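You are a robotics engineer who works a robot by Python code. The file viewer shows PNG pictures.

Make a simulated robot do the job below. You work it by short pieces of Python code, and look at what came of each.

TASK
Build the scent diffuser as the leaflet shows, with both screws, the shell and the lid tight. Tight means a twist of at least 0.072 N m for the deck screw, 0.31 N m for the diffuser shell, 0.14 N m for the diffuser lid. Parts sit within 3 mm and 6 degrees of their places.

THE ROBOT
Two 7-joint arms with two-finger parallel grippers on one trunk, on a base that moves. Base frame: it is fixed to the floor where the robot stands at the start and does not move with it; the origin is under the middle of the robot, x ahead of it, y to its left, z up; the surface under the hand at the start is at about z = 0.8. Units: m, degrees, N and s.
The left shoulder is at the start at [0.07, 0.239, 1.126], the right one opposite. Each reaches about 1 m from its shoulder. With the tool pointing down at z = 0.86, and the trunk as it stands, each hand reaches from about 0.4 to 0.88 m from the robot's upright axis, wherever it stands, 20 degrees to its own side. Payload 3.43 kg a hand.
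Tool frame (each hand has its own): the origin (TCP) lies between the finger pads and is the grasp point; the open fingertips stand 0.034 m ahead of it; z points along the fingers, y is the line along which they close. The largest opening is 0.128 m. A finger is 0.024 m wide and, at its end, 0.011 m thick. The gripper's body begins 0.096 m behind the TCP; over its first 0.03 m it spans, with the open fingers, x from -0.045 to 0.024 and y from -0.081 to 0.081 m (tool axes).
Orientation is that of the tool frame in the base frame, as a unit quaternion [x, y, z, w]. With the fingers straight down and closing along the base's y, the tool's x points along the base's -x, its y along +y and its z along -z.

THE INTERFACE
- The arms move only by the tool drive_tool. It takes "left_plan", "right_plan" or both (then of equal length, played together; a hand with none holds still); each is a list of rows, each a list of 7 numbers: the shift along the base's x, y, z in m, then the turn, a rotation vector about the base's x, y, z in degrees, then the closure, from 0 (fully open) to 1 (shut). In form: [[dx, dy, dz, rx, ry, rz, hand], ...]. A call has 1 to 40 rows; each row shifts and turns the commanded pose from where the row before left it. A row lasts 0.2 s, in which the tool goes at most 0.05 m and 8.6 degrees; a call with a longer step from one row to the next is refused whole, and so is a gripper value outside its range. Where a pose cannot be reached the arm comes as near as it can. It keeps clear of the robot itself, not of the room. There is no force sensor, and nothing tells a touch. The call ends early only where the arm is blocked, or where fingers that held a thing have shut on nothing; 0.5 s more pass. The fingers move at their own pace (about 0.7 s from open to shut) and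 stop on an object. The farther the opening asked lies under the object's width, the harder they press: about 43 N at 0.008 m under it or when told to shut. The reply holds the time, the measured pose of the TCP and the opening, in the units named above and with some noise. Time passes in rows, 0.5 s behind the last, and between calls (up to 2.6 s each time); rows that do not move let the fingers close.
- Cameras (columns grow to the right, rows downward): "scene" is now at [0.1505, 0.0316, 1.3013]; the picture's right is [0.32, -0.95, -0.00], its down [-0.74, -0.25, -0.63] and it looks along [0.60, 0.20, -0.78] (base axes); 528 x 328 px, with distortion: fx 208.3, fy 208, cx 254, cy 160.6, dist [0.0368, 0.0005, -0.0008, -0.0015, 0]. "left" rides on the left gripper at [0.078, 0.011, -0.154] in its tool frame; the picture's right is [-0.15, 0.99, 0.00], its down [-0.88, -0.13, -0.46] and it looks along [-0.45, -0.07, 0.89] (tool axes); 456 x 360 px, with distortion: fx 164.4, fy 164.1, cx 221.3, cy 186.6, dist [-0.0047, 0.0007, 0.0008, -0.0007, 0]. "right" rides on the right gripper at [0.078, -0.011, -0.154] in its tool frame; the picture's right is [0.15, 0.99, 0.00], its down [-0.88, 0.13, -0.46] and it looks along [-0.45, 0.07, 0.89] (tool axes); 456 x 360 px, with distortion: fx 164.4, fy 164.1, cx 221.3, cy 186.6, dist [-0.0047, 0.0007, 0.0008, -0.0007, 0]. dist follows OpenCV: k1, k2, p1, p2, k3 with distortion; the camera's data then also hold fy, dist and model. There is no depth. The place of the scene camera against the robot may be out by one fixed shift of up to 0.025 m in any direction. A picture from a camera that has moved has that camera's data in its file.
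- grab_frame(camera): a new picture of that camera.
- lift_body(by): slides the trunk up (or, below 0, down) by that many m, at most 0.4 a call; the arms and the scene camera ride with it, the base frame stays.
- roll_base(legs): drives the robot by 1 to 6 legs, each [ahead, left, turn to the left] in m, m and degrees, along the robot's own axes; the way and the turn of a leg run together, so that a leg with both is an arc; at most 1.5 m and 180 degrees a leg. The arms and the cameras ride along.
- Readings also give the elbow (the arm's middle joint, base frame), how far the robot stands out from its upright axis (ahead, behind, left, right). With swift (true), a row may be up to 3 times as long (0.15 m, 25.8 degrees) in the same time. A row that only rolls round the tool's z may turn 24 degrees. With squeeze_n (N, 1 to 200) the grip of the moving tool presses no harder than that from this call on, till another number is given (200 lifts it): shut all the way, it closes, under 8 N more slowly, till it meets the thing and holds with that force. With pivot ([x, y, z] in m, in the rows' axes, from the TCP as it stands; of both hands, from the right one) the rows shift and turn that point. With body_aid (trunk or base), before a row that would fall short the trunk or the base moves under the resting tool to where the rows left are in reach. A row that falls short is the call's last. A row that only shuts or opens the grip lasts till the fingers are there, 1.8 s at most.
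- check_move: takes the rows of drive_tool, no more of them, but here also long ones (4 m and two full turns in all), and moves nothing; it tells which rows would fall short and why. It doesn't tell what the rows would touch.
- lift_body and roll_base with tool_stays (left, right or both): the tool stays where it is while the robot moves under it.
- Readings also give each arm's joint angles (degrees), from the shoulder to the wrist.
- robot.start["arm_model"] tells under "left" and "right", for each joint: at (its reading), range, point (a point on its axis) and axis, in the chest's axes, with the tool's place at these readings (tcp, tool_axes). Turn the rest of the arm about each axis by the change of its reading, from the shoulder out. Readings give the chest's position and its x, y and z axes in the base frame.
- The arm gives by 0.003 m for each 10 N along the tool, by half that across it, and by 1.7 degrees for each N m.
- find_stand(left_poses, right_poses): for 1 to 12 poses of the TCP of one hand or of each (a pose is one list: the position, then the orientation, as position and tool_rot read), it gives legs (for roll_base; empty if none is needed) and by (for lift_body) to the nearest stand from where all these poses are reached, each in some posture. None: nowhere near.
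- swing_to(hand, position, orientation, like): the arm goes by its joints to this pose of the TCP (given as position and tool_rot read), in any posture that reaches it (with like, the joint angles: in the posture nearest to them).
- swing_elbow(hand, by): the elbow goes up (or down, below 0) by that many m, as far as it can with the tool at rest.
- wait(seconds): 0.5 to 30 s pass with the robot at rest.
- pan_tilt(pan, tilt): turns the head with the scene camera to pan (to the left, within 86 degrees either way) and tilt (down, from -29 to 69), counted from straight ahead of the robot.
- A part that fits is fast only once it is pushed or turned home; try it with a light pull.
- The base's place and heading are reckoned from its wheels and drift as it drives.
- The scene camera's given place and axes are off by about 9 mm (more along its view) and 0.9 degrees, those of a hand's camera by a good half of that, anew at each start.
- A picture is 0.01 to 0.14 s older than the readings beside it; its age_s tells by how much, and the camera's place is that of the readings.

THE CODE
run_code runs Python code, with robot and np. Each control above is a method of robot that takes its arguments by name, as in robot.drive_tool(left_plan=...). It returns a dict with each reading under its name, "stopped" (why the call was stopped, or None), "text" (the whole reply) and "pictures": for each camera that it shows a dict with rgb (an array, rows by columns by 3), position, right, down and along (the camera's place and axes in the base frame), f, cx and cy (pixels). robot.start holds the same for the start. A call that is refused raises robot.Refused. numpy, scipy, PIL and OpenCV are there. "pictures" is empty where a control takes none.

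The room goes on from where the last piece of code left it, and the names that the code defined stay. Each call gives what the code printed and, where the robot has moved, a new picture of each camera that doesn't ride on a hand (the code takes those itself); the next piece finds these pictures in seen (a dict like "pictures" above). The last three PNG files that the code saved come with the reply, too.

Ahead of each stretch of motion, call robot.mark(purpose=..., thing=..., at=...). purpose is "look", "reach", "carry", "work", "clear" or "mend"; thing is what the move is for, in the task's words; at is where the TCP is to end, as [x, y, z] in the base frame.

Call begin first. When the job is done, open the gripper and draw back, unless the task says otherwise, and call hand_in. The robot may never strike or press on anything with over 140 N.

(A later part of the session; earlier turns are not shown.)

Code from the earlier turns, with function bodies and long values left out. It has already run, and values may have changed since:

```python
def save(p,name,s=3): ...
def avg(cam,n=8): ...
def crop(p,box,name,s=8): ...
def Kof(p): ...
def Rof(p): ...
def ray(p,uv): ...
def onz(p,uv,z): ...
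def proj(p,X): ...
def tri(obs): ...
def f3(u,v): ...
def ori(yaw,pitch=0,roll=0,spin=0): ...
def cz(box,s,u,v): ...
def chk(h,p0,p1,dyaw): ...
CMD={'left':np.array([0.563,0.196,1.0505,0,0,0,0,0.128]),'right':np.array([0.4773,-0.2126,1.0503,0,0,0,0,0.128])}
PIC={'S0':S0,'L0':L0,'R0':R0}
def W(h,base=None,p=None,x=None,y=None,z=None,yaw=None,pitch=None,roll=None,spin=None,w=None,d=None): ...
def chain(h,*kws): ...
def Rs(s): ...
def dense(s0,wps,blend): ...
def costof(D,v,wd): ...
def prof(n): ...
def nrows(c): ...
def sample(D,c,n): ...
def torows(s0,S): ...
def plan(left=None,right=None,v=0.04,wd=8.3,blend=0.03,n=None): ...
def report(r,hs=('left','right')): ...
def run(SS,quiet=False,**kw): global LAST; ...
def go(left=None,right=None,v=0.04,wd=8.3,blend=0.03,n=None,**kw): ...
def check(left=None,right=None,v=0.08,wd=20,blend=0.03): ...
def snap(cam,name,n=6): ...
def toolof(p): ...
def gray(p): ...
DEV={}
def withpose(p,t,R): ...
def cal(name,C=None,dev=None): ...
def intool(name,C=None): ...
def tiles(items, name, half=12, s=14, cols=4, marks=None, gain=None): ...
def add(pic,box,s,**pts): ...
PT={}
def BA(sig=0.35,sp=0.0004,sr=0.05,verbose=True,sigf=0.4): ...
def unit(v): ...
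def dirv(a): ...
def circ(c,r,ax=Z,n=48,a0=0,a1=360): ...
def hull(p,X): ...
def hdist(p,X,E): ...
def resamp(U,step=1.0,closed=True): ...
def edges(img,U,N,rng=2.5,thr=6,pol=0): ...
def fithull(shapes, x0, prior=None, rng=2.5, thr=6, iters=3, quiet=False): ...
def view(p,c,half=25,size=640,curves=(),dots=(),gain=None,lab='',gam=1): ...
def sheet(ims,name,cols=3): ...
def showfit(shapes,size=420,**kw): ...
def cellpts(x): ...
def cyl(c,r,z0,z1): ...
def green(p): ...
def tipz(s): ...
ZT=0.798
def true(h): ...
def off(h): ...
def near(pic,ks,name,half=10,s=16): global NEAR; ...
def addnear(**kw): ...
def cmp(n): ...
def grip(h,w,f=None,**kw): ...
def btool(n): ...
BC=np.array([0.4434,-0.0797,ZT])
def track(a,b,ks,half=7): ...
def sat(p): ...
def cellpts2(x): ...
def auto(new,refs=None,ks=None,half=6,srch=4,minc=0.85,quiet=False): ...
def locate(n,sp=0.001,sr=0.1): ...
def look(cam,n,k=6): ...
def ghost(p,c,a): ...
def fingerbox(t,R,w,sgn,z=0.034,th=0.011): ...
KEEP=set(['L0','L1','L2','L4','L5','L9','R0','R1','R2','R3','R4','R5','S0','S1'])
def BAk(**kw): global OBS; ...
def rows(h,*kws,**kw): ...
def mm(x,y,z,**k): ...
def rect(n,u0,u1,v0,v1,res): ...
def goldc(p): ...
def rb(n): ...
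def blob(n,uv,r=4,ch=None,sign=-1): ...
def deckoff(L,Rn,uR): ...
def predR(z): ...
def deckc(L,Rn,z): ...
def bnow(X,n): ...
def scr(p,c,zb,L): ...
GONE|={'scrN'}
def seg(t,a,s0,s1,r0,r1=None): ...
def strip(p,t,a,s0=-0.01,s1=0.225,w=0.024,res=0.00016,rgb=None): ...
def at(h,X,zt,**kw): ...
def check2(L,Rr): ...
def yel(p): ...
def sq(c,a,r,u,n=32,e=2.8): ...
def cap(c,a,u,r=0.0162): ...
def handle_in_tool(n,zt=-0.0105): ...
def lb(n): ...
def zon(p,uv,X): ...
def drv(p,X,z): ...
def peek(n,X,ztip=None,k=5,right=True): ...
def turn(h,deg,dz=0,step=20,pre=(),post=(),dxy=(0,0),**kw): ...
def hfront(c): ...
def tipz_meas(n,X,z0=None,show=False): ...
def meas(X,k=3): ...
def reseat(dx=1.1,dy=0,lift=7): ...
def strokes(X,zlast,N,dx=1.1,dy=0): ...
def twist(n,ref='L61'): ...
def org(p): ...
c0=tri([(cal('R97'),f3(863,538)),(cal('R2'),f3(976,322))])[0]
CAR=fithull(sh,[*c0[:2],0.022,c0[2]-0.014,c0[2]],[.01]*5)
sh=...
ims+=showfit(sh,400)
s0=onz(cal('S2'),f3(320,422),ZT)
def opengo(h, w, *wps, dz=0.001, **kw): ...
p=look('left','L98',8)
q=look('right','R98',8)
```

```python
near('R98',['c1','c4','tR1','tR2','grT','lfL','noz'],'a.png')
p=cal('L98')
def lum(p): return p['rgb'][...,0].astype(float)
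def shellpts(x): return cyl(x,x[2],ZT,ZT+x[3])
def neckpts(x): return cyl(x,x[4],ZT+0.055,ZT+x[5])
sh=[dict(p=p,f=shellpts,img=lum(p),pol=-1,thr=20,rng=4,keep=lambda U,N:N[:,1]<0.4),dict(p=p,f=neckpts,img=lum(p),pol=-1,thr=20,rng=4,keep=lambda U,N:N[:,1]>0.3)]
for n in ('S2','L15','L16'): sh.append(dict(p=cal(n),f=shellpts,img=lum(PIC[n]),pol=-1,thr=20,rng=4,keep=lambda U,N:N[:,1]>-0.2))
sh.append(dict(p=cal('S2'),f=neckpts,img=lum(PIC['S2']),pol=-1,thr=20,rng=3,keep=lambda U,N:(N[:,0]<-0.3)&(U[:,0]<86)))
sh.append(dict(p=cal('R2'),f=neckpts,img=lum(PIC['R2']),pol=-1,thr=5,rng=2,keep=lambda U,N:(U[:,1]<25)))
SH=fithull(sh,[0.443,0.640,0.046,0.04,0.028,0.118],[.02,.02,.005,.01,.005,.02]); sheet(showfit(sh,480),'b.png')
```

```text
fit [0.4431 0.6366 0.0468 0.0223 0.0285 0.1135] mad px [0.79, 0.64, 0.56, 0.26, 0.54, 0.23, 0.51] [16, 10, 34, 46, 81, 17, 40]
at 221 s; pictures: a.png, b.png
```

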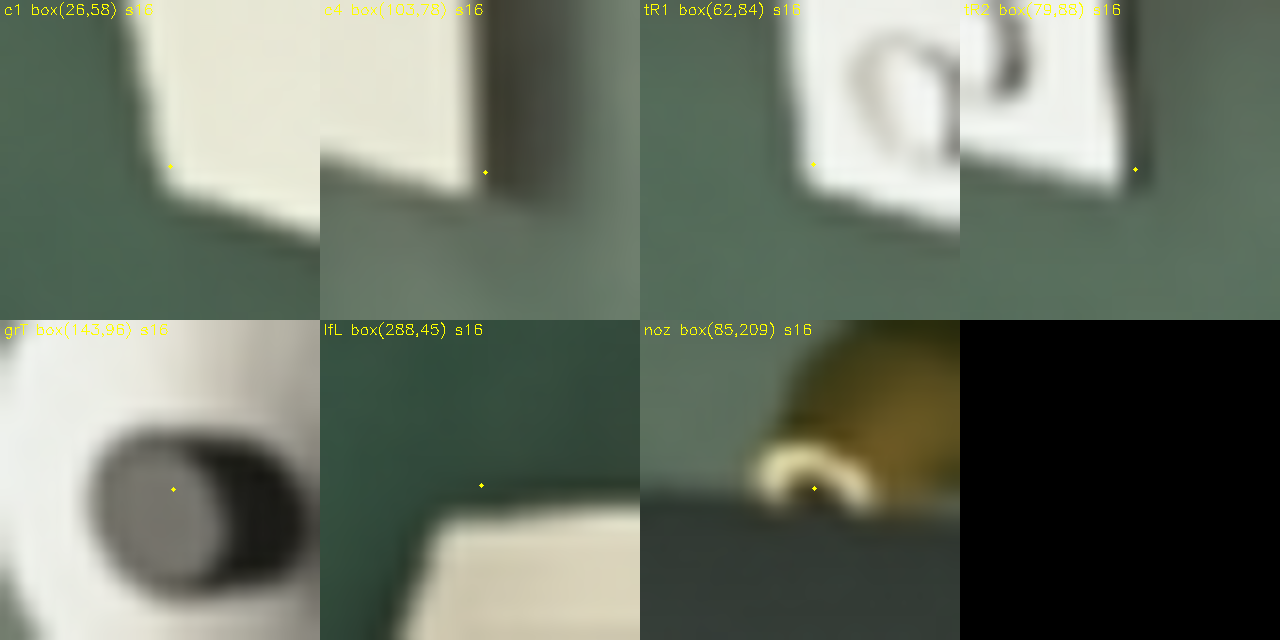

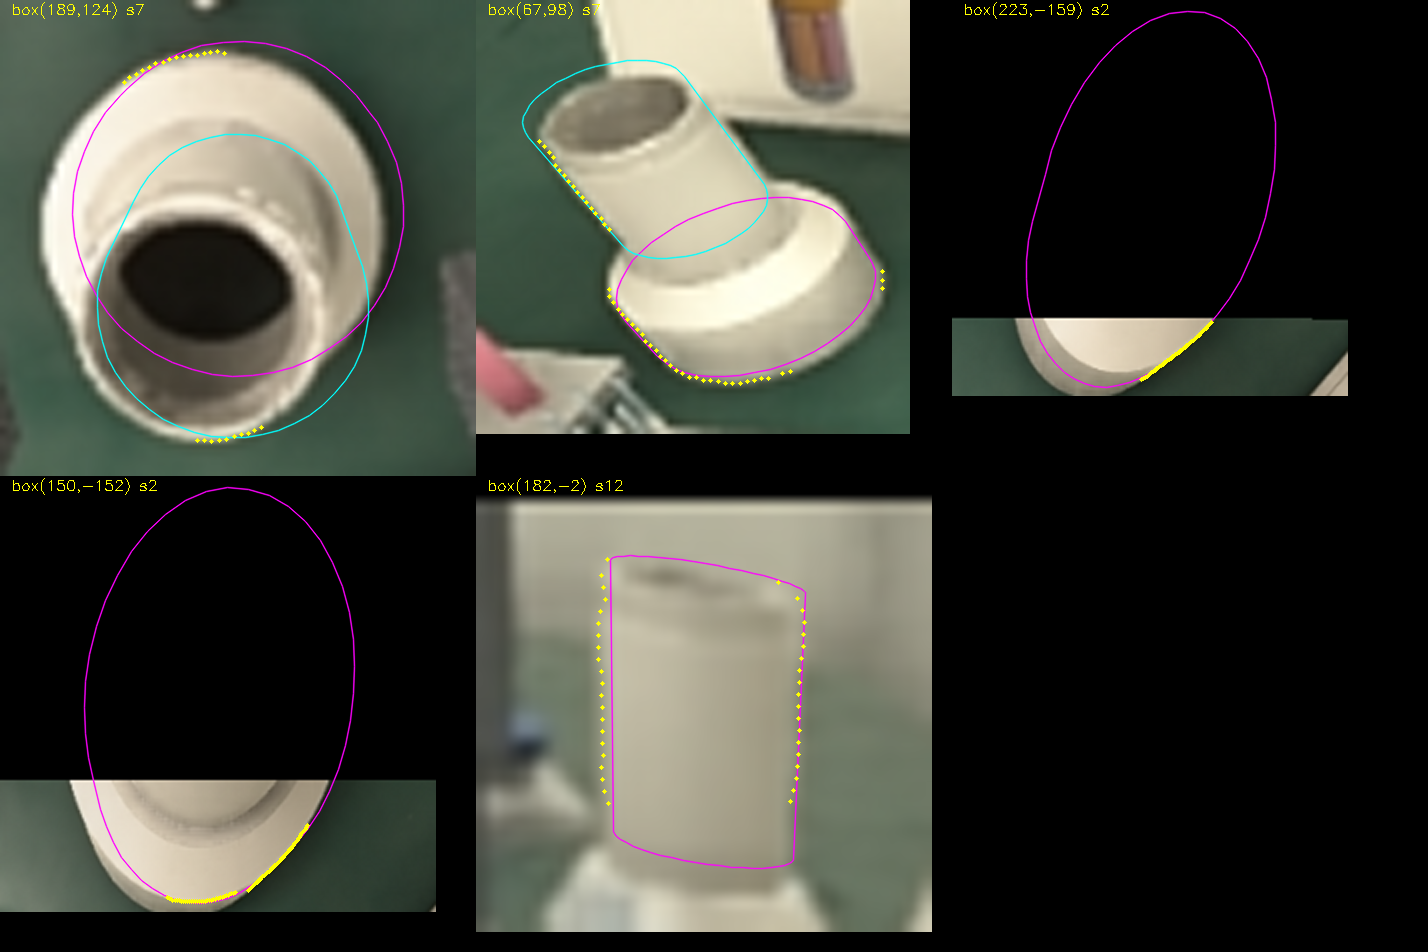

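```python
addnear(c1=(162,193),c4=(477,200),tR1=(803,187),tR2=(1127,197),grT=(158,517),lfL=(442,519),noz=(812,497))
KEEP|={'R98'}
BAk(); cmp('R98'); locate('R97')
SH=fithull(sh[:5]+sh[6:],[0.441,0.6305,0.046,0.036,0.028,0.110],[.02,.02,.005,.01,.005,.02]); ims=showfit(sh[:5]+sh[6:],400)
q=cal('R98')
sh2=[dict(p=cal(n),f=lambda x:cyl(x,x[2],x[3],x[4]),img=org(PIC[n]),pol=-1,rng=4) for n in ('R98','R2','R31')]
CAR=fithull(sh2,CAR,[.01]*5); ims+=showfit(sh2,400)
def deckfit(n,c0,z=0.8312):
    s=[dict(p=cal(n),f=lambda x:circ([x[0],x[1],z],0.0141),img=goldc(PIC[n]),pol=-1,thr=10)]
    return fithull(s,c0[:2],[.005,.005]),s
x,s=deckfit('R98',BC); ims+=showfit(s,400)
sheet(ims,'a.png',4); print(btool('R98')[0])
```

```text
left [2.4 0.5 0.7] [ 0.01 -0.12 -0.25] +- [0.4 0.6 0.6] [0.13 0.1  0.09]
right [1.6 2.  1.8] [-0.3  -0.29  0.28] +- [0.3 0.4 0.5] [0.08 0.07 0.1 ]
scene [ 0.3  8.1 -4.3] [-0.28 -0.18 -0.59] +- [2.7 3.2 1.5] [0.3  0.23 0.12]
L0 rms 0.24 [-1.1 -0.6  0. ] [-0.02  0.08 -0.04] []
L1 rms 0.20 [0.6 0.2 0.2] [-0.04 -0.03  0.05] []
L2 rms 0.19 [0.4 0.2 0.1] [ 0.01 -0.01  0.04] []
L4 rms 0.09 [ 0.7  0.1 -0.8] [-0.01 -0.02 -0.01] []
L5 rms 0.13 [-1.1  1.4 -1.2] [ 0.03  0.03 -0.07] []
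L9 rms 0.19 [ 1.9 -1.6  0.1] [-0.03 -0.03  0.01] []
R0 rms 0.19 [-0.5  0.4  0.4] [0.03 0.   0.  ] []
R1 rms 0.22 [-0.4  0.4 -0.5] [-0.02  0.01  0.  ] []
R2 rms 0.22 [ 0.4 -0.2  0.4] [-0.02  0.01 -0.01] []
R3 rms 0.15 [-0.2 -1.5  0.4] [ 0.05 -0.01  0.02] []
R4 rms 0.17 [-0.  -0.3  0.1] [-0.05 -0.02  0.01] []
R5 rms 0.17 [ 0.3 -0.2  0.1] [-0.01  0.03 -0.02] []
R98 rms 0.12 [-0.8  1.8  0.5] [ 0.03  0.01 -0.  ] []
S0 rms 0.22 [-0.2  0.1  0.1] [ 0.03  0.   -0.02] []
S1 rms 0.16 [ 0.1 -0.2 -0.1] [-0.03 -0.    0.03] []
finger [(-0.1, -0.1), (-0.1, -0.1), (0.0, 1.7), (0.2, 0.6), (-0.0, 0.2), (0.4, 0.5), (-0.0, 0.3), (0.1, 0.3), (0.3, -0.0), (-0.7, -0.1), (-0.1, 0.1), (0.2, 0.2), (0.4, -0.1), (-0.4, -0.2), (-0.2, 0.4)] -0.058194757336935514
R98 BA-cmd [-3.1  1.3  4.9] cam-cmd [-2.3 -0.6  4.4] read-cmd [-1.2  0.   4.9]
R97 n 8 med err 0.35 [('c4', np.float64(0.8)), ('lfL', np.float64(1.4))]
R97 BA-cmd [-1.2  1.8  5.6] cam-cmd [-0.   2.1  5.5] read-cmd [-0.6  1.8  4.7]
   tcp [0.487  0.0207 1.0188] rot err [-0.26  0.22 -0.1 ]
fit [0.4418 0.6286 0.0471 0.0329 0.0288 0.1077] mad px [0.4, 0.21, 0.3, 0.4, 0.3, 0.24] [98, 48, 55, 133, 198, 42]
fit [0.6359 0.0277 0.025  0.86   0.8699] mad px [0.2, 0.21, 0.29] [118, 70, 78]
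fit [ 0.4451 -0.0796] mad px [0.1] [57]
[0.6329 0.0283 0.9229]
at 221 s; pictures: a.png
```

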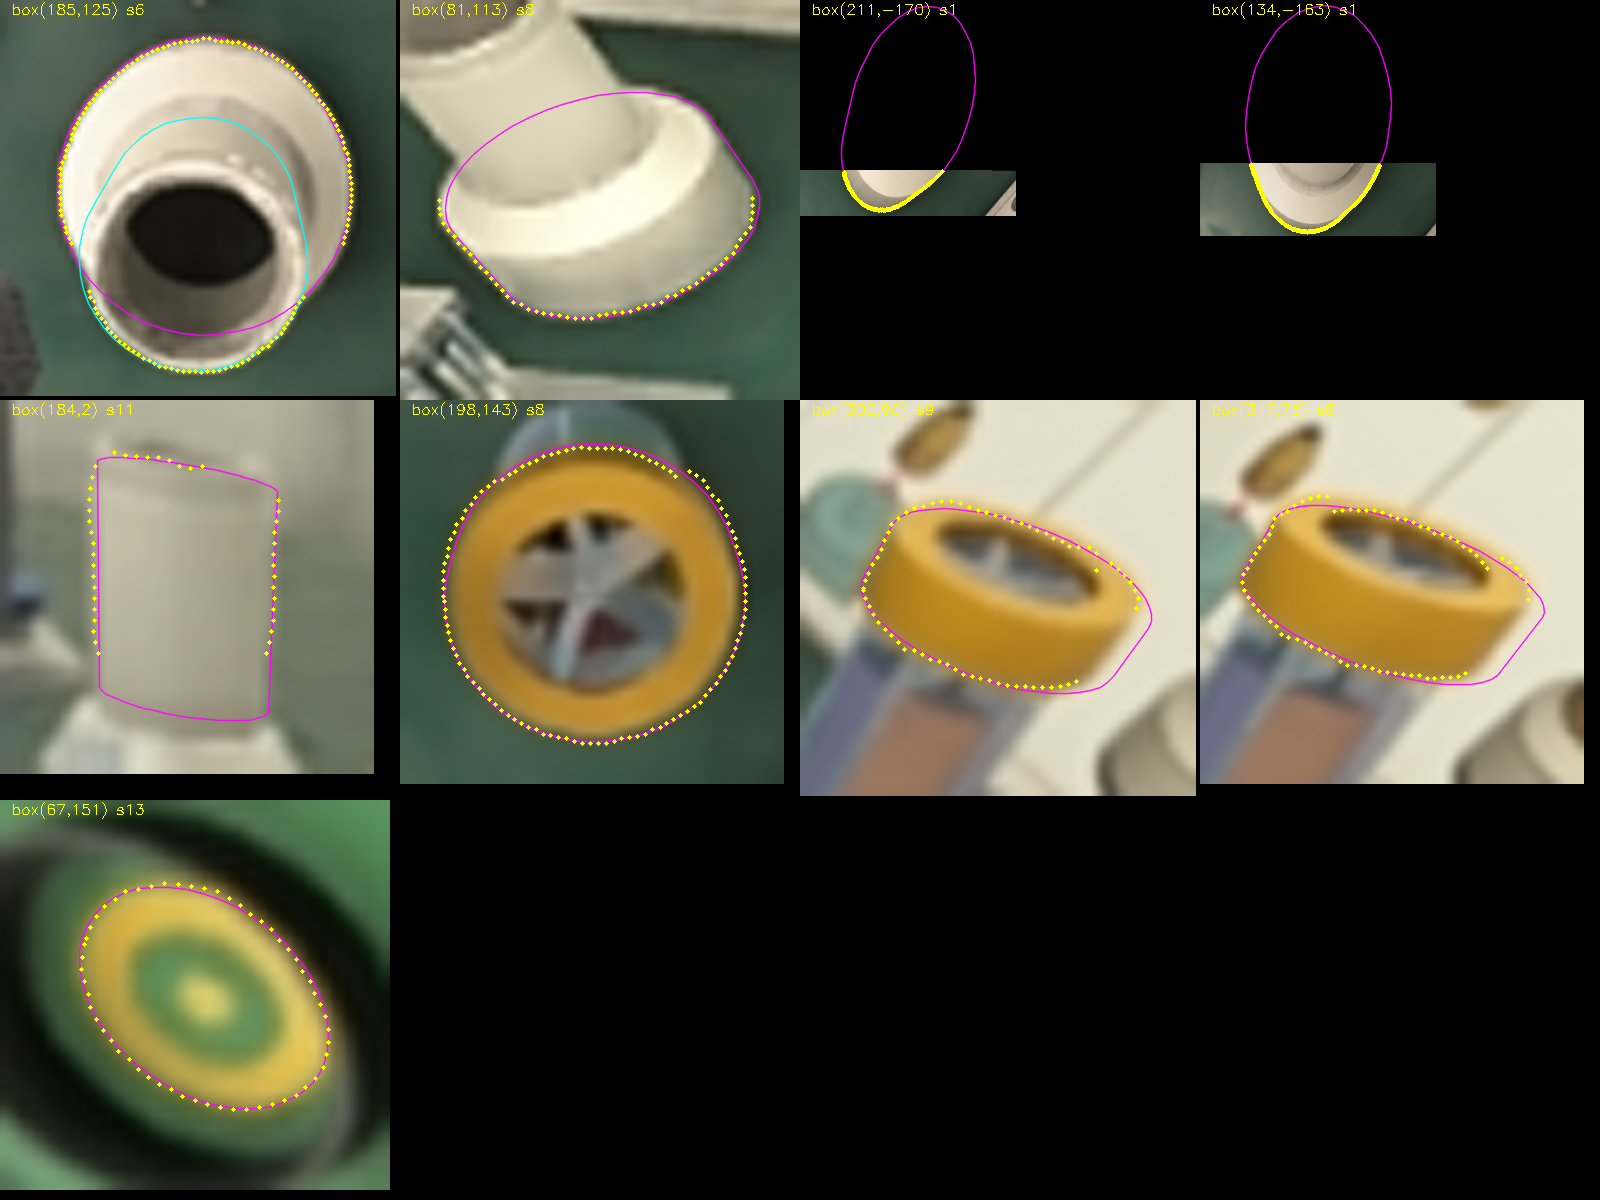

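```python
t,R=btool('R98'); CMD['right'][2]+=0.004
d=np.array([0.6355,0.0277,0.889])-t
S=plan(right=[dict(d=[d[0],d[1],-0.008],pitch=0,roll=0),dict(d=[0,0,d[2]+0.008],w=0.06)],v=0.012,blend=0.004)['right']; S=np.vstack([S,S[-1],W('right',S[-1],w=0)])
r=run({'right':S},squeeze_n=22); assert 0.04<r['right_width']<0.052
q=look('right','R99')
BC[:2]=[0.4449,-0.0797]
robot.mark(purpose='carry',thing='scent cartridge',at=[BC[0],BC[1],0.922])
r=go(right=[dict(z=0.955),dict(p=[BC[0]+0.002,BC[1]-0.001,0.955]),dict(z=0.938)],v=0.03,blend=0.02)
q=look('right','R100',8); snap('scene','S9'); auto('S9',ks=[k for k in PT if k not in GONE],quiet=True); locate('S9')
s=cal('S9')
sheet([view(cal('R99'),(221,165),45,540),view(q,(221,165),45,540),view(s,proj(s,BC+[0,0,0.06])[0],30,540)],'a.png')
```

```text
right t 223.5 pos [0.6366, 0.0282, 0.888] err mm [-2.   1.8 -0.1] deg [-0.09  0.07 -0.04] w 0.0463 j [94.4, 10.0, -96.6, 82.1, -84.9, 84.8, -37.3]
R99 tool [0.6373 0.0271 0.888 ] vs cmd mm [-1.3  0.7 -0.1] [-0.3   0.07 -0.1 ]
R99 n 5 med err 0.11 []
R99 BA-cmd [-2.8  2.5  0.7] cam-cmd [-1.3  0.7 -0.1] read-cmd [-2.   1.8 -0.1]
   tcp [0.6357 0.0289 0.8888] rot err [-0.25  0.12 -0.11]
right t 226.9 pos [0.4448, -0.08, 0.9402] err mm [-2.1  0.7  2.2] deg [-0.09  0.07 -0.04] w 0.0465 j [101.4, 29.0, -94.1, 127.2, -81.2, 85.2, -11.5]
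R100 tool [ 0.4449 -0.0805  0.94  ] vs cmd mm [-2.   0.2  2. ] [-0.31  0.13 -0.05]
R100 n 6 med err 0.27 []
R100 BA-cmd [-2.6  1.2  1.3] cam-cmd [-2.   0.2  2. ] read-cmd [-2.1  0.7  2.2]
   tcp [ 0.4443 -0.0795  0.9393] rot err [-0.3   0.17 -0.01]
S9 n 14 med err 0.28 []
at 227 s; pictures: scene, a.png
```

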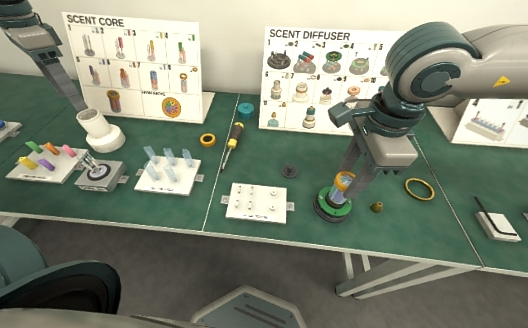

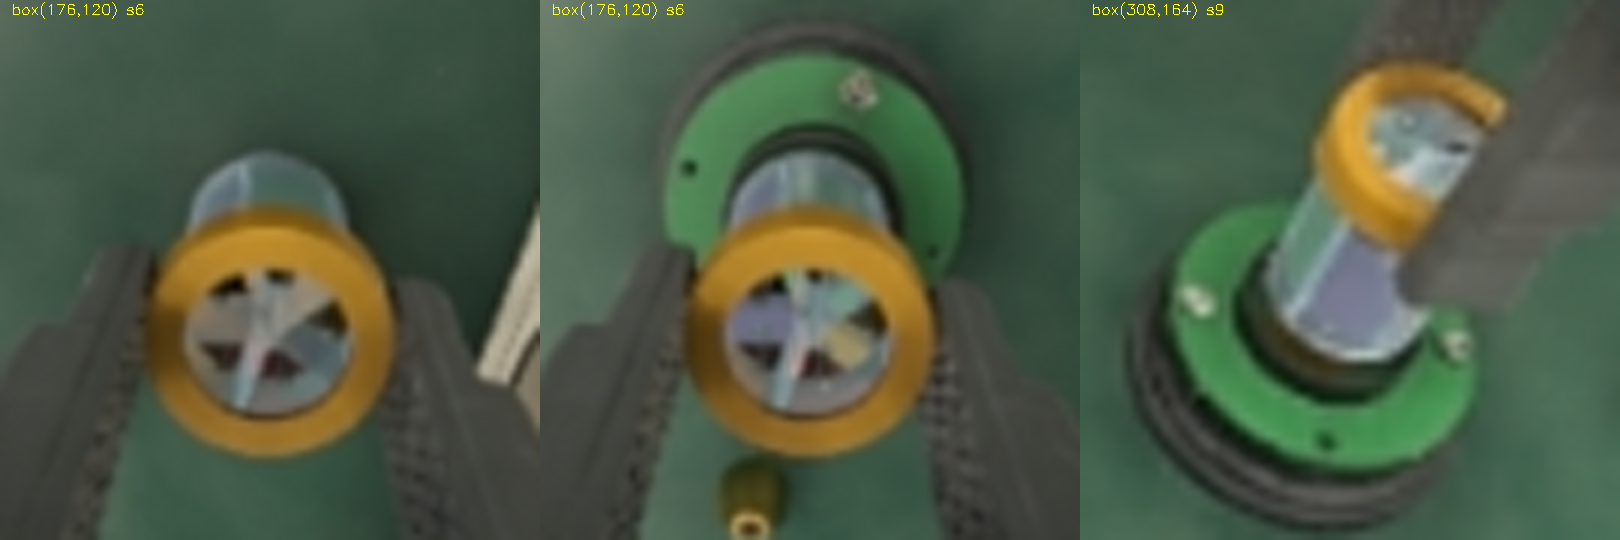

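```python
def decko(n,c0,keep=None):
    p=cal(n); a=p['rgb'].astype(float)
    s=[dict(p=p,f=lambda x:cyl(x,0.0408,0.828,0.831),img=a[...,1]-a[...,0]*0.6,pol=-1,thr=4,keep=keep)]
    return fithull(s,c0[:2],[.005,.005]),s
x,s1=decko('R100',BC,lambda U,N:U[:,1]<159)
a=onz(q,blob('R100',cz((86,120),6,688,167),2.6),0.8315); b=onz(q,blob('R100',cz((86,120),6,933,252),2.2),0.8315); print((a+b)/2,np.linalg.norm(a-b))
t,R=btool('R100'); dz=t[2]-0.8888
s2=[dict(p=q,f=lambda x:cyl(x,x[2],0.8587+dz,0.870+dz),img=org(q),pol=-1)]
xc=fithull(s2,[*t[:2],0.024],[.005]*3)
s3=[dict(p=q,f=lambda x:cyl(x,x[2],ZT+dz,0.8587+dz),img=q['rgb'][...,2],pol=-1,keep=lambda U,N:U[:,1]<156)]
xb=fithull(s3,[*t[:2],0.019],[.005]*3)
sheet(showfit(s1+s2+s3,700),'a.png')
```

```text
fit [ 0.4451 -0.0805] mad px [0.1] [91]
[ 0.4444 -0.0798  0.8315] 0.06939345462016691
fit [ 0.4452 -0.08    0.0243] mad px [0.3] [130]
fit [ 0.4439 -0.0803  0.0202] mad px [0.1] [38]
at 227 s; pictures: a.png
```

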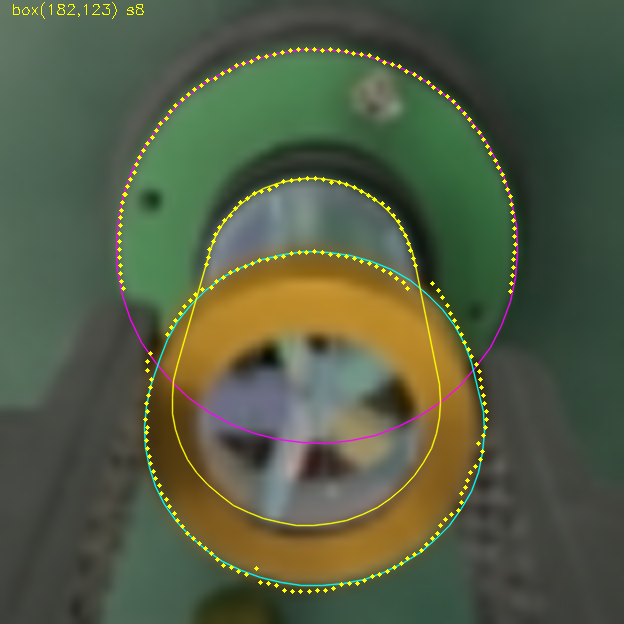

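```python
robot.mark(purpose='work',thing='scent cartridge',at=[BC[0],BC[1],0.922])
r=rows('right',mm(0.7,-0.3,-2),mm(0,0,-4),mm(0,0,-3),mm(0,0,-3),mm(0,0,-3),mm(0,0,-3),mm(0,0,-2),mm(0,0,-1))
q=look('right','R101',8); snap('scene','S10'); DEV['S10']=DEV['S9']; s=cal('S10')
sheet([view(q,(221,165),45,540),view(s,proj(s,BC+[0,0,0.06])[0],30,540)],'a.png')
```

```text
right t 228.7 pos [0.4461, -0.0807, 0.9215] err mm [-1.5  0.3  4.5] deg [ 0.19 -0.13 -0.04] w 0.0465 j [99.5, 29.1, -95.3, 127.5, -84.0, 84.4, -11.2]
R101 tool [ 0.4463 -0.0812  0.9208] vs cmd mm [-1.3 -0.2  3.8] [-0.06 -0.11  0.04]
R101 n 6 med err 0.28 []
R101 BA-cmd [-2.1  0.7  3.6] cam-cmd [-1.3 -0.2  3.8] read-cmd [-1.5  0.3  4.5]
   tcp [ 0.4455 -0.0803  0.9206] rot err [-0.06 -0.07  0.05]
at 229 s; pictures: scene, a.png
```

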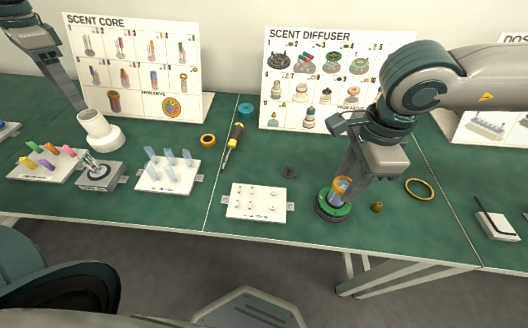

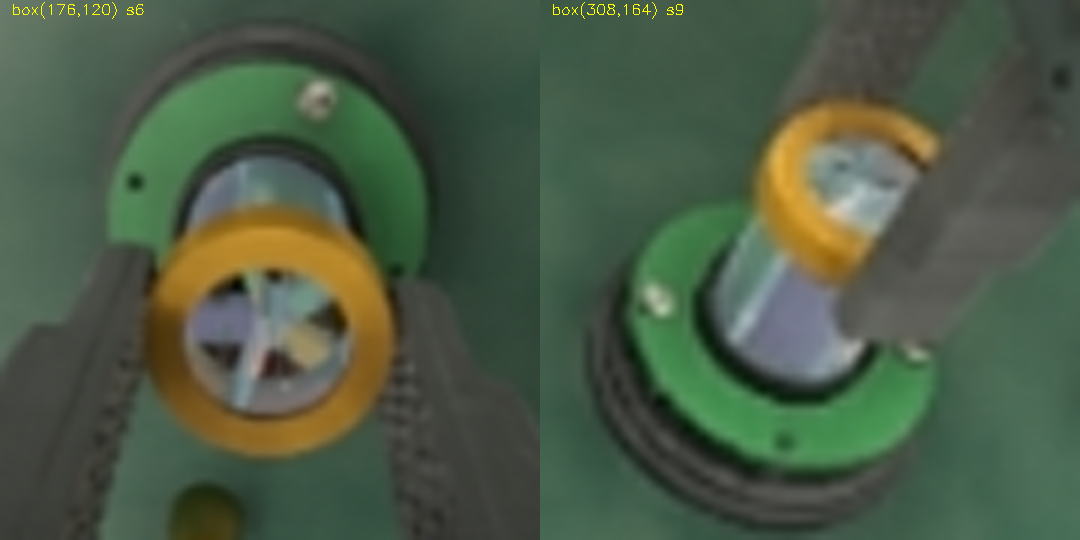

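```python
r=rows('right',mm(0,0,-2),mm(0,0,-2),mm(0,0,0)); q=look('right','R102',4)
r=rows('right',mm(0,0,3),mm(0,0,3.5),mm(0,0,2),mm(0,0,2))
q=look('right','R103',6)
for n in ('R101','R102','R103'): print(n,blob(n,(198,149.7),2.6),btool(n)[0])
sheet([view(cal(n),(221,160),35,490,lab=n) for n in ('R101','R102','R103')],'a.png')
```

```text
right t 229.3 pos [0.446, -0.0806, 0.9215] err mm [-1.6  0.4  8.5] deg [ 0.    0.   -0.04] w 0.0465 j [99.4, 29.0, -95.3, 127.3, -84.1, 84.5, -11.3]
R102 tool [ 0.4463 -0.0812  0.9207] vs cmd mm [-1.3 -0.2  7.7] [-0.12 -0.09  0.04]
R102 n 6 med err 0.25 []
R102 BA-cmd [-2.1  0.8  7.5] cam-cmd [-1.3 -0.2  7.7] read-cmd [-1.6  0.4  8.5]
   tcp [ 0.4455 -0.0802  0.9205] rot err [-0.12 -0.05  0.05]
right t 230.6 pos [0.4457, -0.0801, 0.9242] err mm [-1.9  0.9  0.7] deg [-0.07 -0.09 -0.04] w 0.0465 j [99.7, 28.9, -94.9, 127.5, -83.5, 84.7, -11.0]
R103 tool [ 0.4452 -0.0803  0.9236] vs cmd mm [-2.4  0.7  0.1] [-0.29  0.11 -0.07]
R103 n 6 med err 0.28 []
R103 BA-cmd [-2.8  1.7 -0.2] cam-cmd [-2.4  0.7  0.1] read-cmd [-1.9  0.9  0.7]
   tcp [ 0.4448 -0.0793  0.9233] rot err [-0.28  0.13 -0.02]
R101 [198.0949 149.9119] [ 0.4455 -0.0803  0.9206]
R102 [198.2276 149.9418] [ 0.4455 -0.0802  0.9205]
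R103 [198.1842 149.9274] [ 0.4448 -0.0793  0.9233]
at 231 s; pictures: scene, a.png
```

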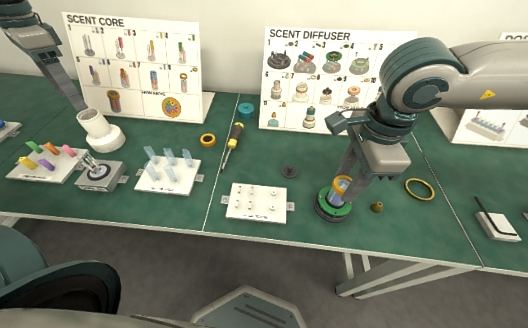

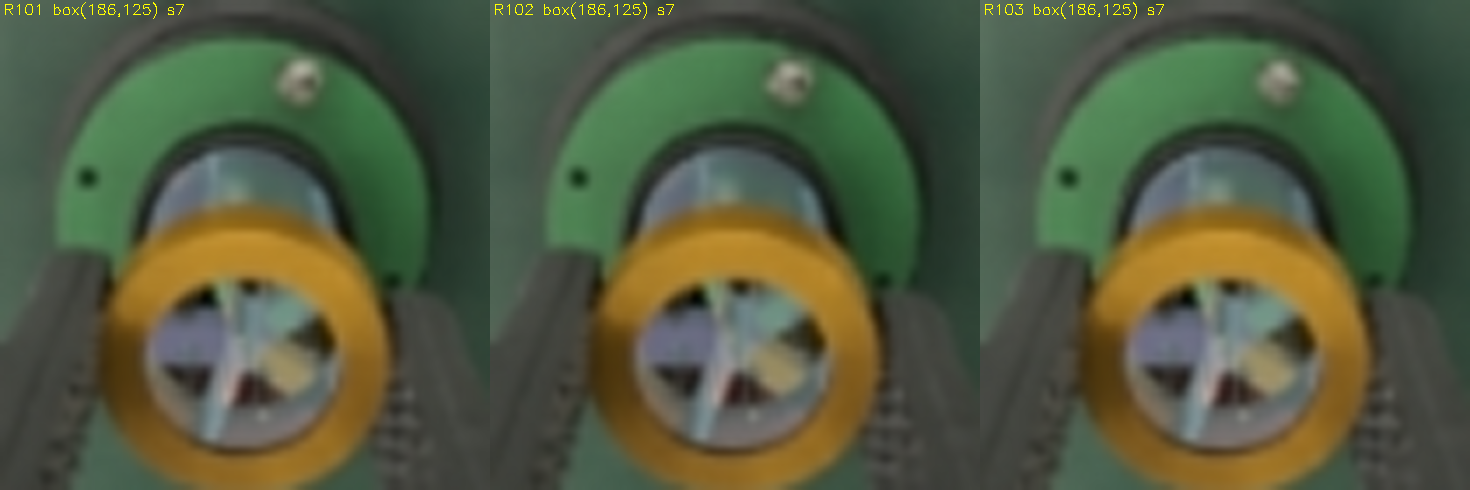

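```python
r=rows('right',mm(0,0,-2),mm(0,0,-2),quiet=True)
RG=PT['ring'].copy()
robot.mark(purpose='reach',thing='gold trim ring',at=[RG[0],RG[1],0.836])
r=opengo('right',0.066,dict(z=0.965),dict(p=[RG[0]+0.002,RG[1]-0.001,0.965],yaw=-5,w=0.085),dict(z=0.92),blend=0.02)
q=look('right','R104',8)
o=off('left'); print(o)
robot.mark(purpose='reach',thing='diffuser shell',at=[SH[0],SH[1],0.894])
r=go(left=[dict(p=[SH[0]-o[0],SH[1]-o[1],0.96]),dict(z=0.894,w=0.074)],v=0.025,blend=0.01)
snap('left','L105'); p=cal('L105'); t,R=btool('L105')
s=[dict(p=p,f=lambda x:cyl(x,x[2],ZT,ZT+0.033),img=lum(p),pol=-1,thr=20,rng=4,keep=lambda U,N:U[:,1]<155)]
x=fithull(s,[*SH[:2],0.046],[.01,.01,.0005]); print(x[:2]-t[:2])
sheet([view(p,(221,170),55,660,curves=[s[0]['H'],proj(p,circ([*x[:2],ZT+0.110],0.027))])],'a.png'); save(q,'b.png',2)
```

```text
right t 234.7 pos [0.5714, -0.296, 0.9217] err mm [-2.3  0.6  1.7] deg [ 0.13  0.34 -0.04] w 0.0846 j [95.7, 52.4, -92.5, 108.9, -85.9, 90.8, -118.6]
R104 tool [ 0.5725 -0.2953  0.9219] vs cmd mm [-1.1  1.3  1.9] [0.09 0.12 0.08]
R104 n 2 med err 1.47 [('ring', np.float64(2.8))]
R104 BA-cmd [-2.2  2.2  1.7] cam-cmd [-1.1  1.3  1.9] read-cmd [-2.3  0.6  1.7]
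   tcp [ 0.5715 -0.2944  0.9217] rot err [0.13 0.16 0.07]
[-0.0013  0.002   0.001 ]
left t 236.3 pos [0.4393, 0.629, 0.8926] err mm [-3.9  2.4 -1.4] deg [ 0.07  0.11 -0.06] w 0.0751 j [122.4, 87.6, -122.9, 101.1, 90.5, -93.4, -6.9]
L105 tool [0.4381 0.6275 0.8943] vs cmd mm [-5.1  1.   0.3] [ 0.03  0.15 -0.05]
fit [0.4399 0.6278 0.0464] mad px [0.1] [79]
[0.0018 0.0002]
at 236 s; pictures: scene, a.png, b.png
```

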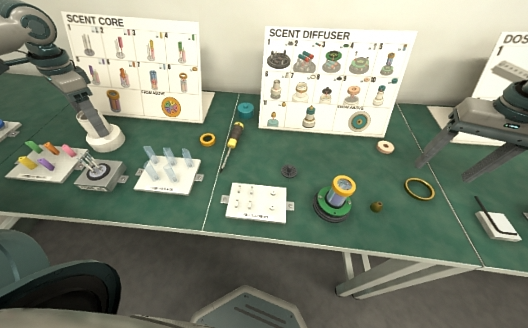

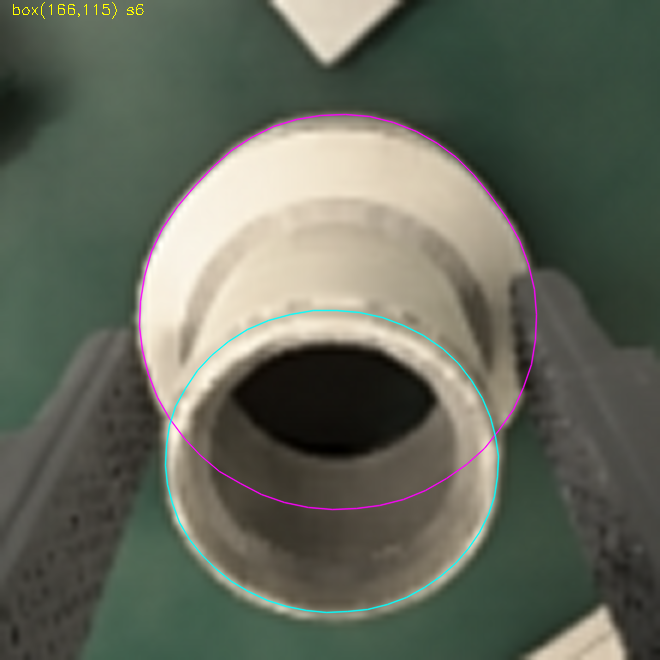

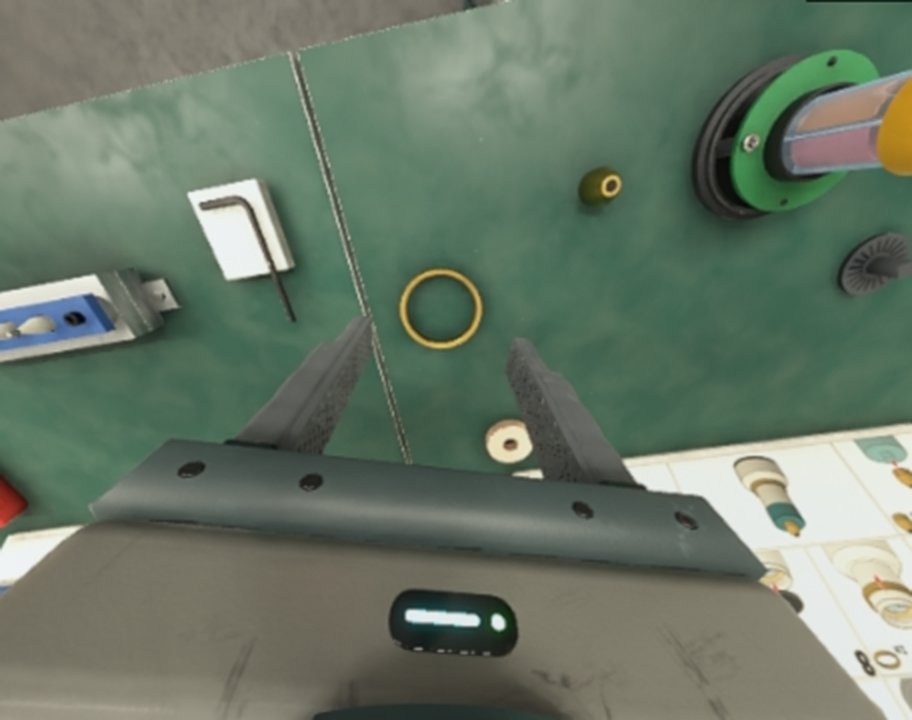

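```python
r=rows('left',mm(1.9,0.2,0,w=0.066),mm(0,0,0),dict(w=0),squeeze_n=200); assert 0.05<r['left_width']<0.06
snap('left','L106')
def shell_in_tool(n,zb):
    pt=intool(n); s=[dict(p=pt,f=lambda x:cyl(x,0.0464,zb,zb-0.033),img=lum(pt),pol=-1,thr=20,rng=3,keep=lambda U,N:U[:,1]<153),
      dict(p=pt,f=lambda x:circ([x[2],x[3],zb-0.110],0.0272),img=lum(pt),pol=-1,thr=10,rng=3,keep=lambda U,N:N[:,1]>0.55)]
    return fithull(s,[0,0,0,0],[.01]*4),s
zb=btool('L106')[0][2]-ZT; print(zb); shell_in_tool('L106',zb)
Lw=[dict(z=1.02),dict(p=[BC[0]+0.0015,BC[1]-0.001,1.02],yaw=45),dict(z=1.008)]
if 'every row' in check(left=Lw):
    robot.mark(purpose='carry',thing='diffuser shell',at=[BC[0],BC[1],0.905])
    r=go(left=Lw,v=0.04,blend=0.045)
    p=look('left','L107'); snap('scene','S11'); auto('S11',ks=[k for k in PT if k not in GONE],quiet=True); locate('S11'); s=cal('S11')
    shell_in_tool('L107',zb)
    sheet([view(p,(221,160),55,660),view(s,proj(s,BC+[0,0,0.09])[0],45,660)],'a.png'); print(r['text'])
```

```text
left t 237.5 pos [0.4432, 0.6286, 0.8928] err mm [-1.9  1.8 -1.2] deg [-0.15  0.15 -0.05] w 0.0573 j [122.1, 87.1, -122.8, 100.5, 90.9, -93.2, -7.1]
L106 tool [0.4427 0.6277 0.8952] vs cmd mm [-2.4  1.   1.2] [-0.15  0.09  0.04]
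0.09718130146805182
fit [-0.0068 -0.     -0.0019 -0.0003] mad px [0.19, 0.1] [76, 56]
every row is in reach
left t 243.4 pos [0.4437, -0.0769, 1.0074] err mm [-2.7  3.8 -0.6] deg [ 0.06 -0.06 -0.18] w 0.0573 j [124.1, 6.1, -108.7, 109.3, 122.6, -64.6, 135.2]
L107 tool [ 0.4439 -0.0775  1.009 ] vs cmd mm [-2.5  3.2  1. ] [ 0.13 -0.06 -0.07]
L107 n 9 med err 0.31 []
L107 BA-cmd [-2.2  2.5  1.3] cam-cmd [-2.5  3.2  1. ] read-cmd [-2.7  3.8 -0.6]
   tcp [ 0.4442 -0.0782  1.0093] rot err [ 0.08 -0.08 -0.04]
S11 n 14 med err 0.27 []
fit [-0.0068 -0.0001 -0.0019 -0.0003] mad px [0.18, 0.1] [76, 56]
t: 243.4
left_position: [0.4437, -0.0769, 1.0074]
left_tool_rot: [-0.381, 0.924, -0.014, -0.034]
left_width: 0.0573
left_joint angles: [124.1, 6.1, -108.7, 109.3, 122.6, -64.6, 135.2]
left_elbow: [0.4316, 0.2542, 1.3568]
right_position: [0.5717, -0.2966, 0.921]
right_tool_rot: [0.043, 0.999, 0.001, -0.002]
right_width: 0.0846
right_joint angles: [95.7, 52.5, -92.5, 109.2, -86.0, 90.7, -118.3]
right_elbow: [0.3591, -0.5573, 1.152]
left joints allow a turn about the tool's z of: [320.0, -70.0]
trunk travel left (down, up): [-0.606, 0.334]
robot x, y, heading: [0.0009, -0.0019, 0.1]
stands out: [0.626, 0.299, 0.327, 0.634]
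chest position: [0.004, -0.0014, 1.126]
chest axes: [[1.0, 0.0, -0.0041], [0.0, 1.0, 0.0015], [0.0041, -0.0015, 1.0]]
head pan, tilt: [18.5, 50.8]
at 243 s; pictures: scene, a.png
```

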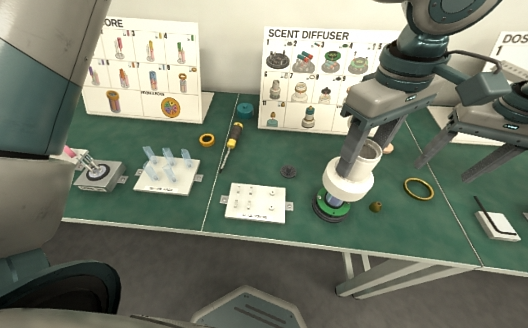

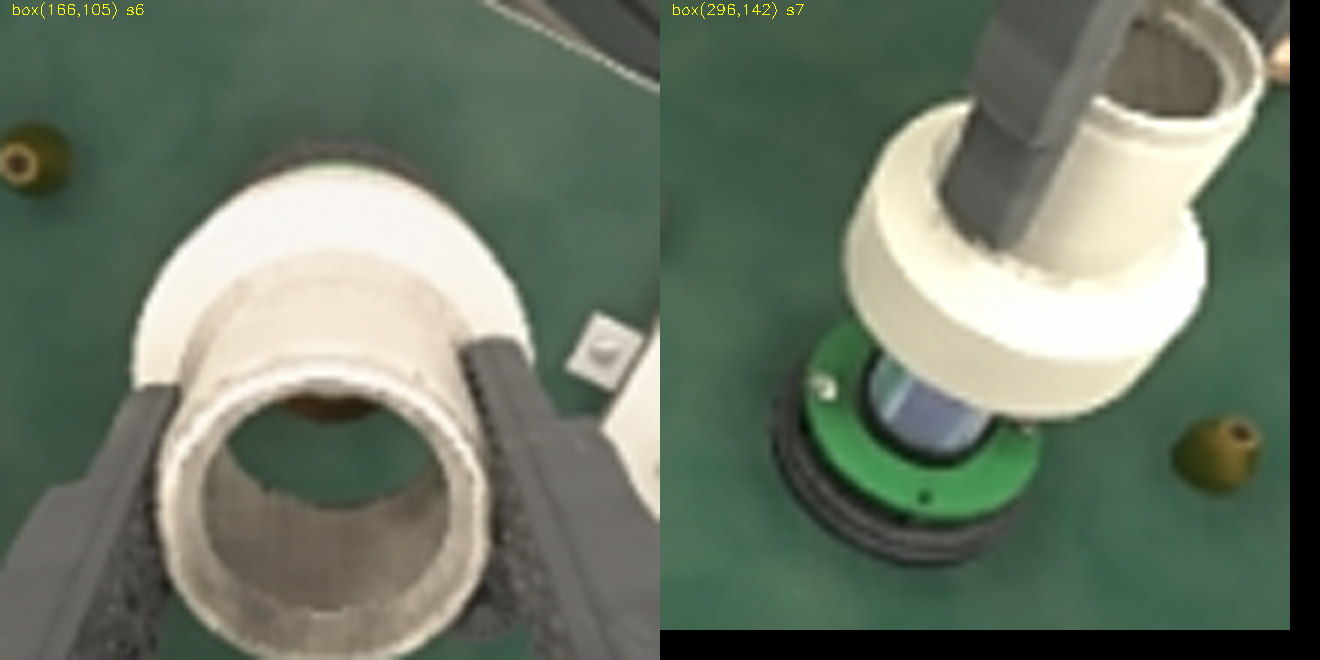

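```python
pl=look('left','L108'); pr=look('right','R108'); ps=snap('scene','S12')
save(PIC['L108'],'a.png',2); save(PIC['R108'],'b.png',2); save(PIC['S12'],'c.png',2)
print(btool('L108'))
print(LAST['text'][:2500])
```

```text
L108 tool [ 0.4439 -0.0775  1.009 ] vs cmd mm [-2.5  3.2  1. ] [ 0.13 -0.06 -0.07]
L108 n 9 med err 0.29 []
L108 BA-cmd [-2.2  2.6  1.3] cam-cmd [-2.5  3.2  1. ] read-cmd [-2.7  3.8 -0.6]
   tcp [ 0.4442 -0.0781  1.0093] rot err [ 0.08 -0.08 -0.05]
R108 tool [ 0.573  -0.2968  0.9211] vs cmd mm [-0.6 -0.2  1.1] [ 0.28  0.02 -0.03]
R108 n 2 med err 1.33 [('ring', np.float64(2.6))]
R108 BA-cmd [-2.7  0.7  0.7] cam-cmd [-0.6 -0.2  1.1] read-cmd [-2.  0.  1.]
   tcp [ 0.5709 -0.2959  0.9207] rot err [ 0.31  0.07 -0.03]
(array([ 0.4442, -0.0781,  1.0093]), array([[-0.7058, -0.7065, -0.0517],
       [-0.7047,  0.7077, -0.0516],
       [ 0.0731,  0.    , -0.9973]]))
t: 243.4
left_position: [0.4437, -0.0769, 1.0074]
left_tool_rot: [-0.381, 0.924, -0.014, -0.034]
left_width: 0.0573
left_joint angles: [124.1, 6.1, -108.7, 109.3, 122.6, -64.6, 135.2]
left_elbow: [0.4316, 0.2542, 1.3568]
right_position: [0.5717, -0.2966, 0.921]
right_tool_rot: [0.043, 0.999, 0.001, -0.002]
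right_width: 0.0846
right_joint angles: [95.7, 52.5, -92.5, 109.2, -86.0, 90.7, -118.3]
right_elbow: [0.3591, -0.5573, 1.152]
left joints allow a turn about the tool's z of: [320.0, -70.0]
trunk travel left (down, up): [-0.606, 0.334]
robot x, y, heading: [0.0009, -0.0019, 0.1]
stands out: [0.626, 0.299, 0.327, 0.634]
chest position: [0.004, -0.0014, 1.126]
chest axes: [[1.0, 0.0, -0.0041], [0.0, 1.0, 0.0015], [0.0041, -0.0015, 1.0]]
head pan, tilt: [18.5, 50.8]
at 243 s; pictures: a.png, b.png, c.png
```

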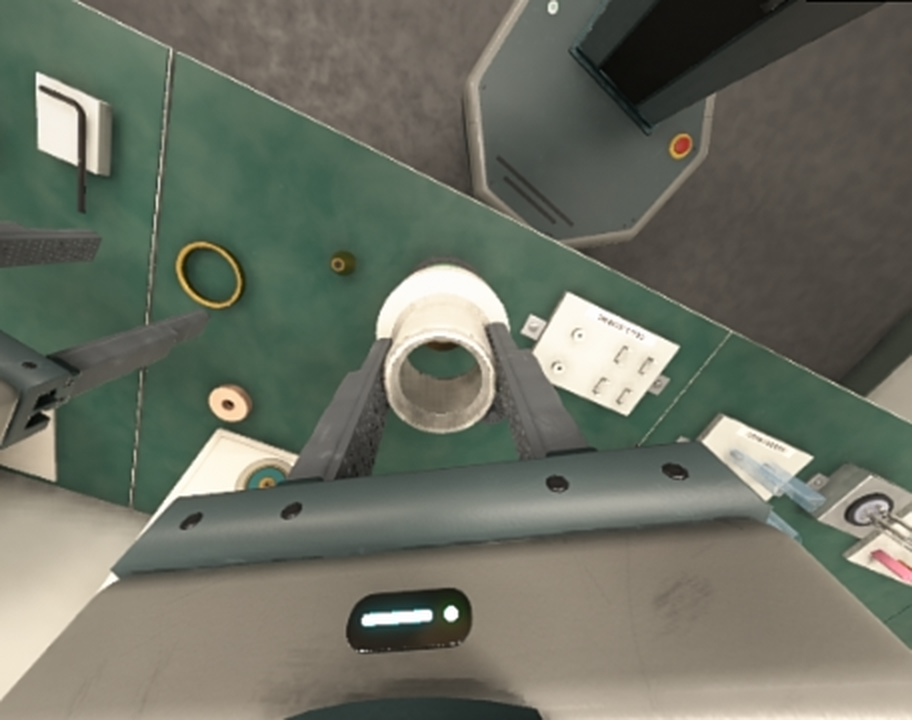

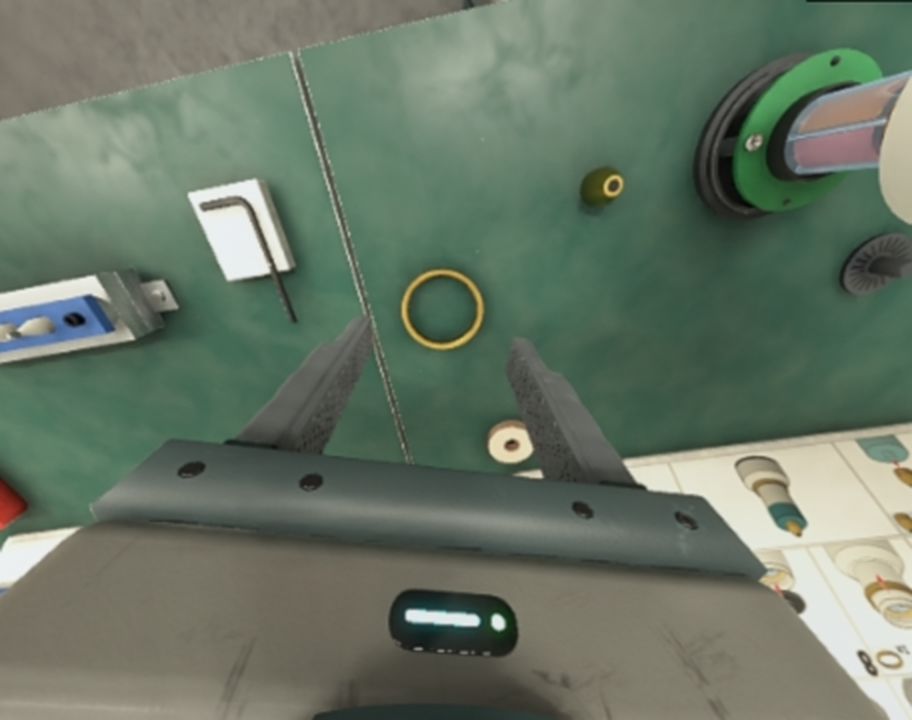

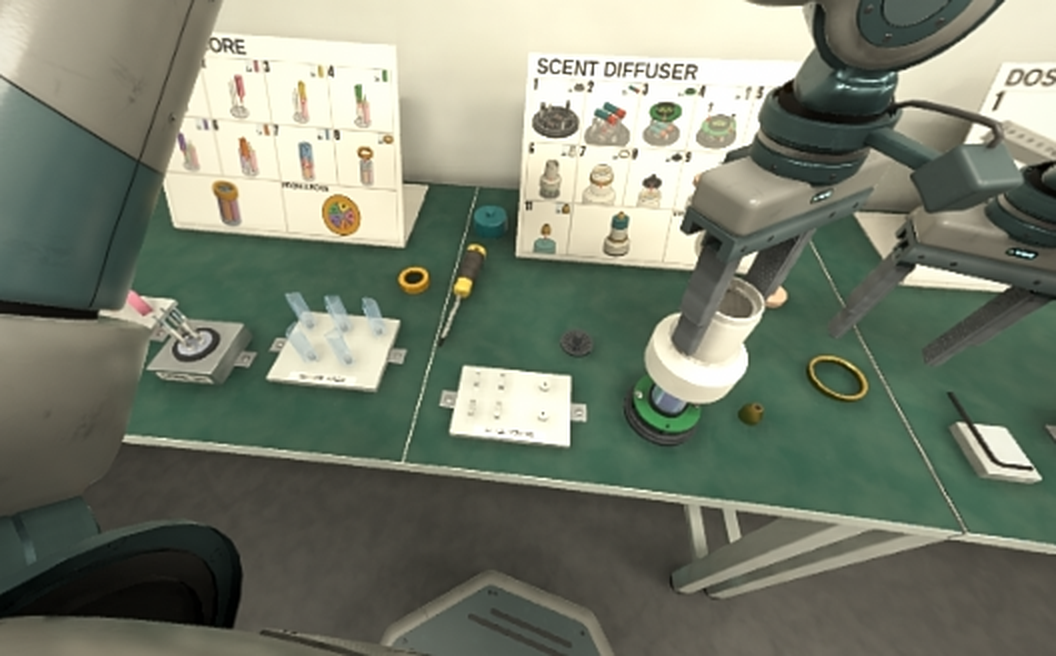

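```python
def shellw(n,zb):
    p=cal(n); s=[dict(p=p,f=lambda x:cyl(x,0.0464,zb,zb+0.033),img=lum(p),pol=-1,thr=20,rng=3,keep=lambda U,N:U[:,1]<160),
      dict(p=p,f=lambda x:circ([x[2],x[3],zb+0.110],0.0272),img=lum(p),pol=-1,thr=10,rng=3,keep=lambda U,N:N[:,1]>0.55)]
    t=btool(n)[0]
    return fithull(s,[t[0],t[1],t[0],t[1]],[.01]*4),s
x,s=shellw('L108',1.0093-0.0972)
p=cal('L108')
ims=showfit(s,size=700)
ims.append(view(p,(221,150),30,700,curves=[proj(p,circ([*BC[:2],0.806],0.046)),proj(p,circ([*BC[:2],0.798],0.046)),proj(p,circ([*BC[:2],0.831],0.0408))],gam=0.6))
q=cal('R108')
ims.append(view(q,(400,70),56,700,curves=[proj(q,circ([*BC[:2],0.806],0.046)),proj(q,circ([*BC[:2],0.798],0.046)),proj(q,circ([*BC[:2],0.831],0.0408)),proj(q,circ([*x[:2],1.0093-0.0972],0.0464))],gam=0.6))
q=cal('S12')
ims.append(view(q,(345,185),50,700,curves=[proj(q,circ([*BC[:2],0.798],0.046)),proj(q,circ([*BC[:2],0.831],0.0408)),proj(q,circ([*x[:2],1.0093-0.0972],0.0464)),proj(q,circ([*x[2:],1.0093-0.0972+0.11],0.0272))],gam=0.8))
sheet(ims,'a.png',2); print(BC)
```

```text
fit [ 0.4442 -0.0781  0.4455 -0.0772] mad px [0.1, 0.11] [93, 54]
[ 0.4449 -0.0797  0.798 ]
at 243 s; pictures: a.png
```

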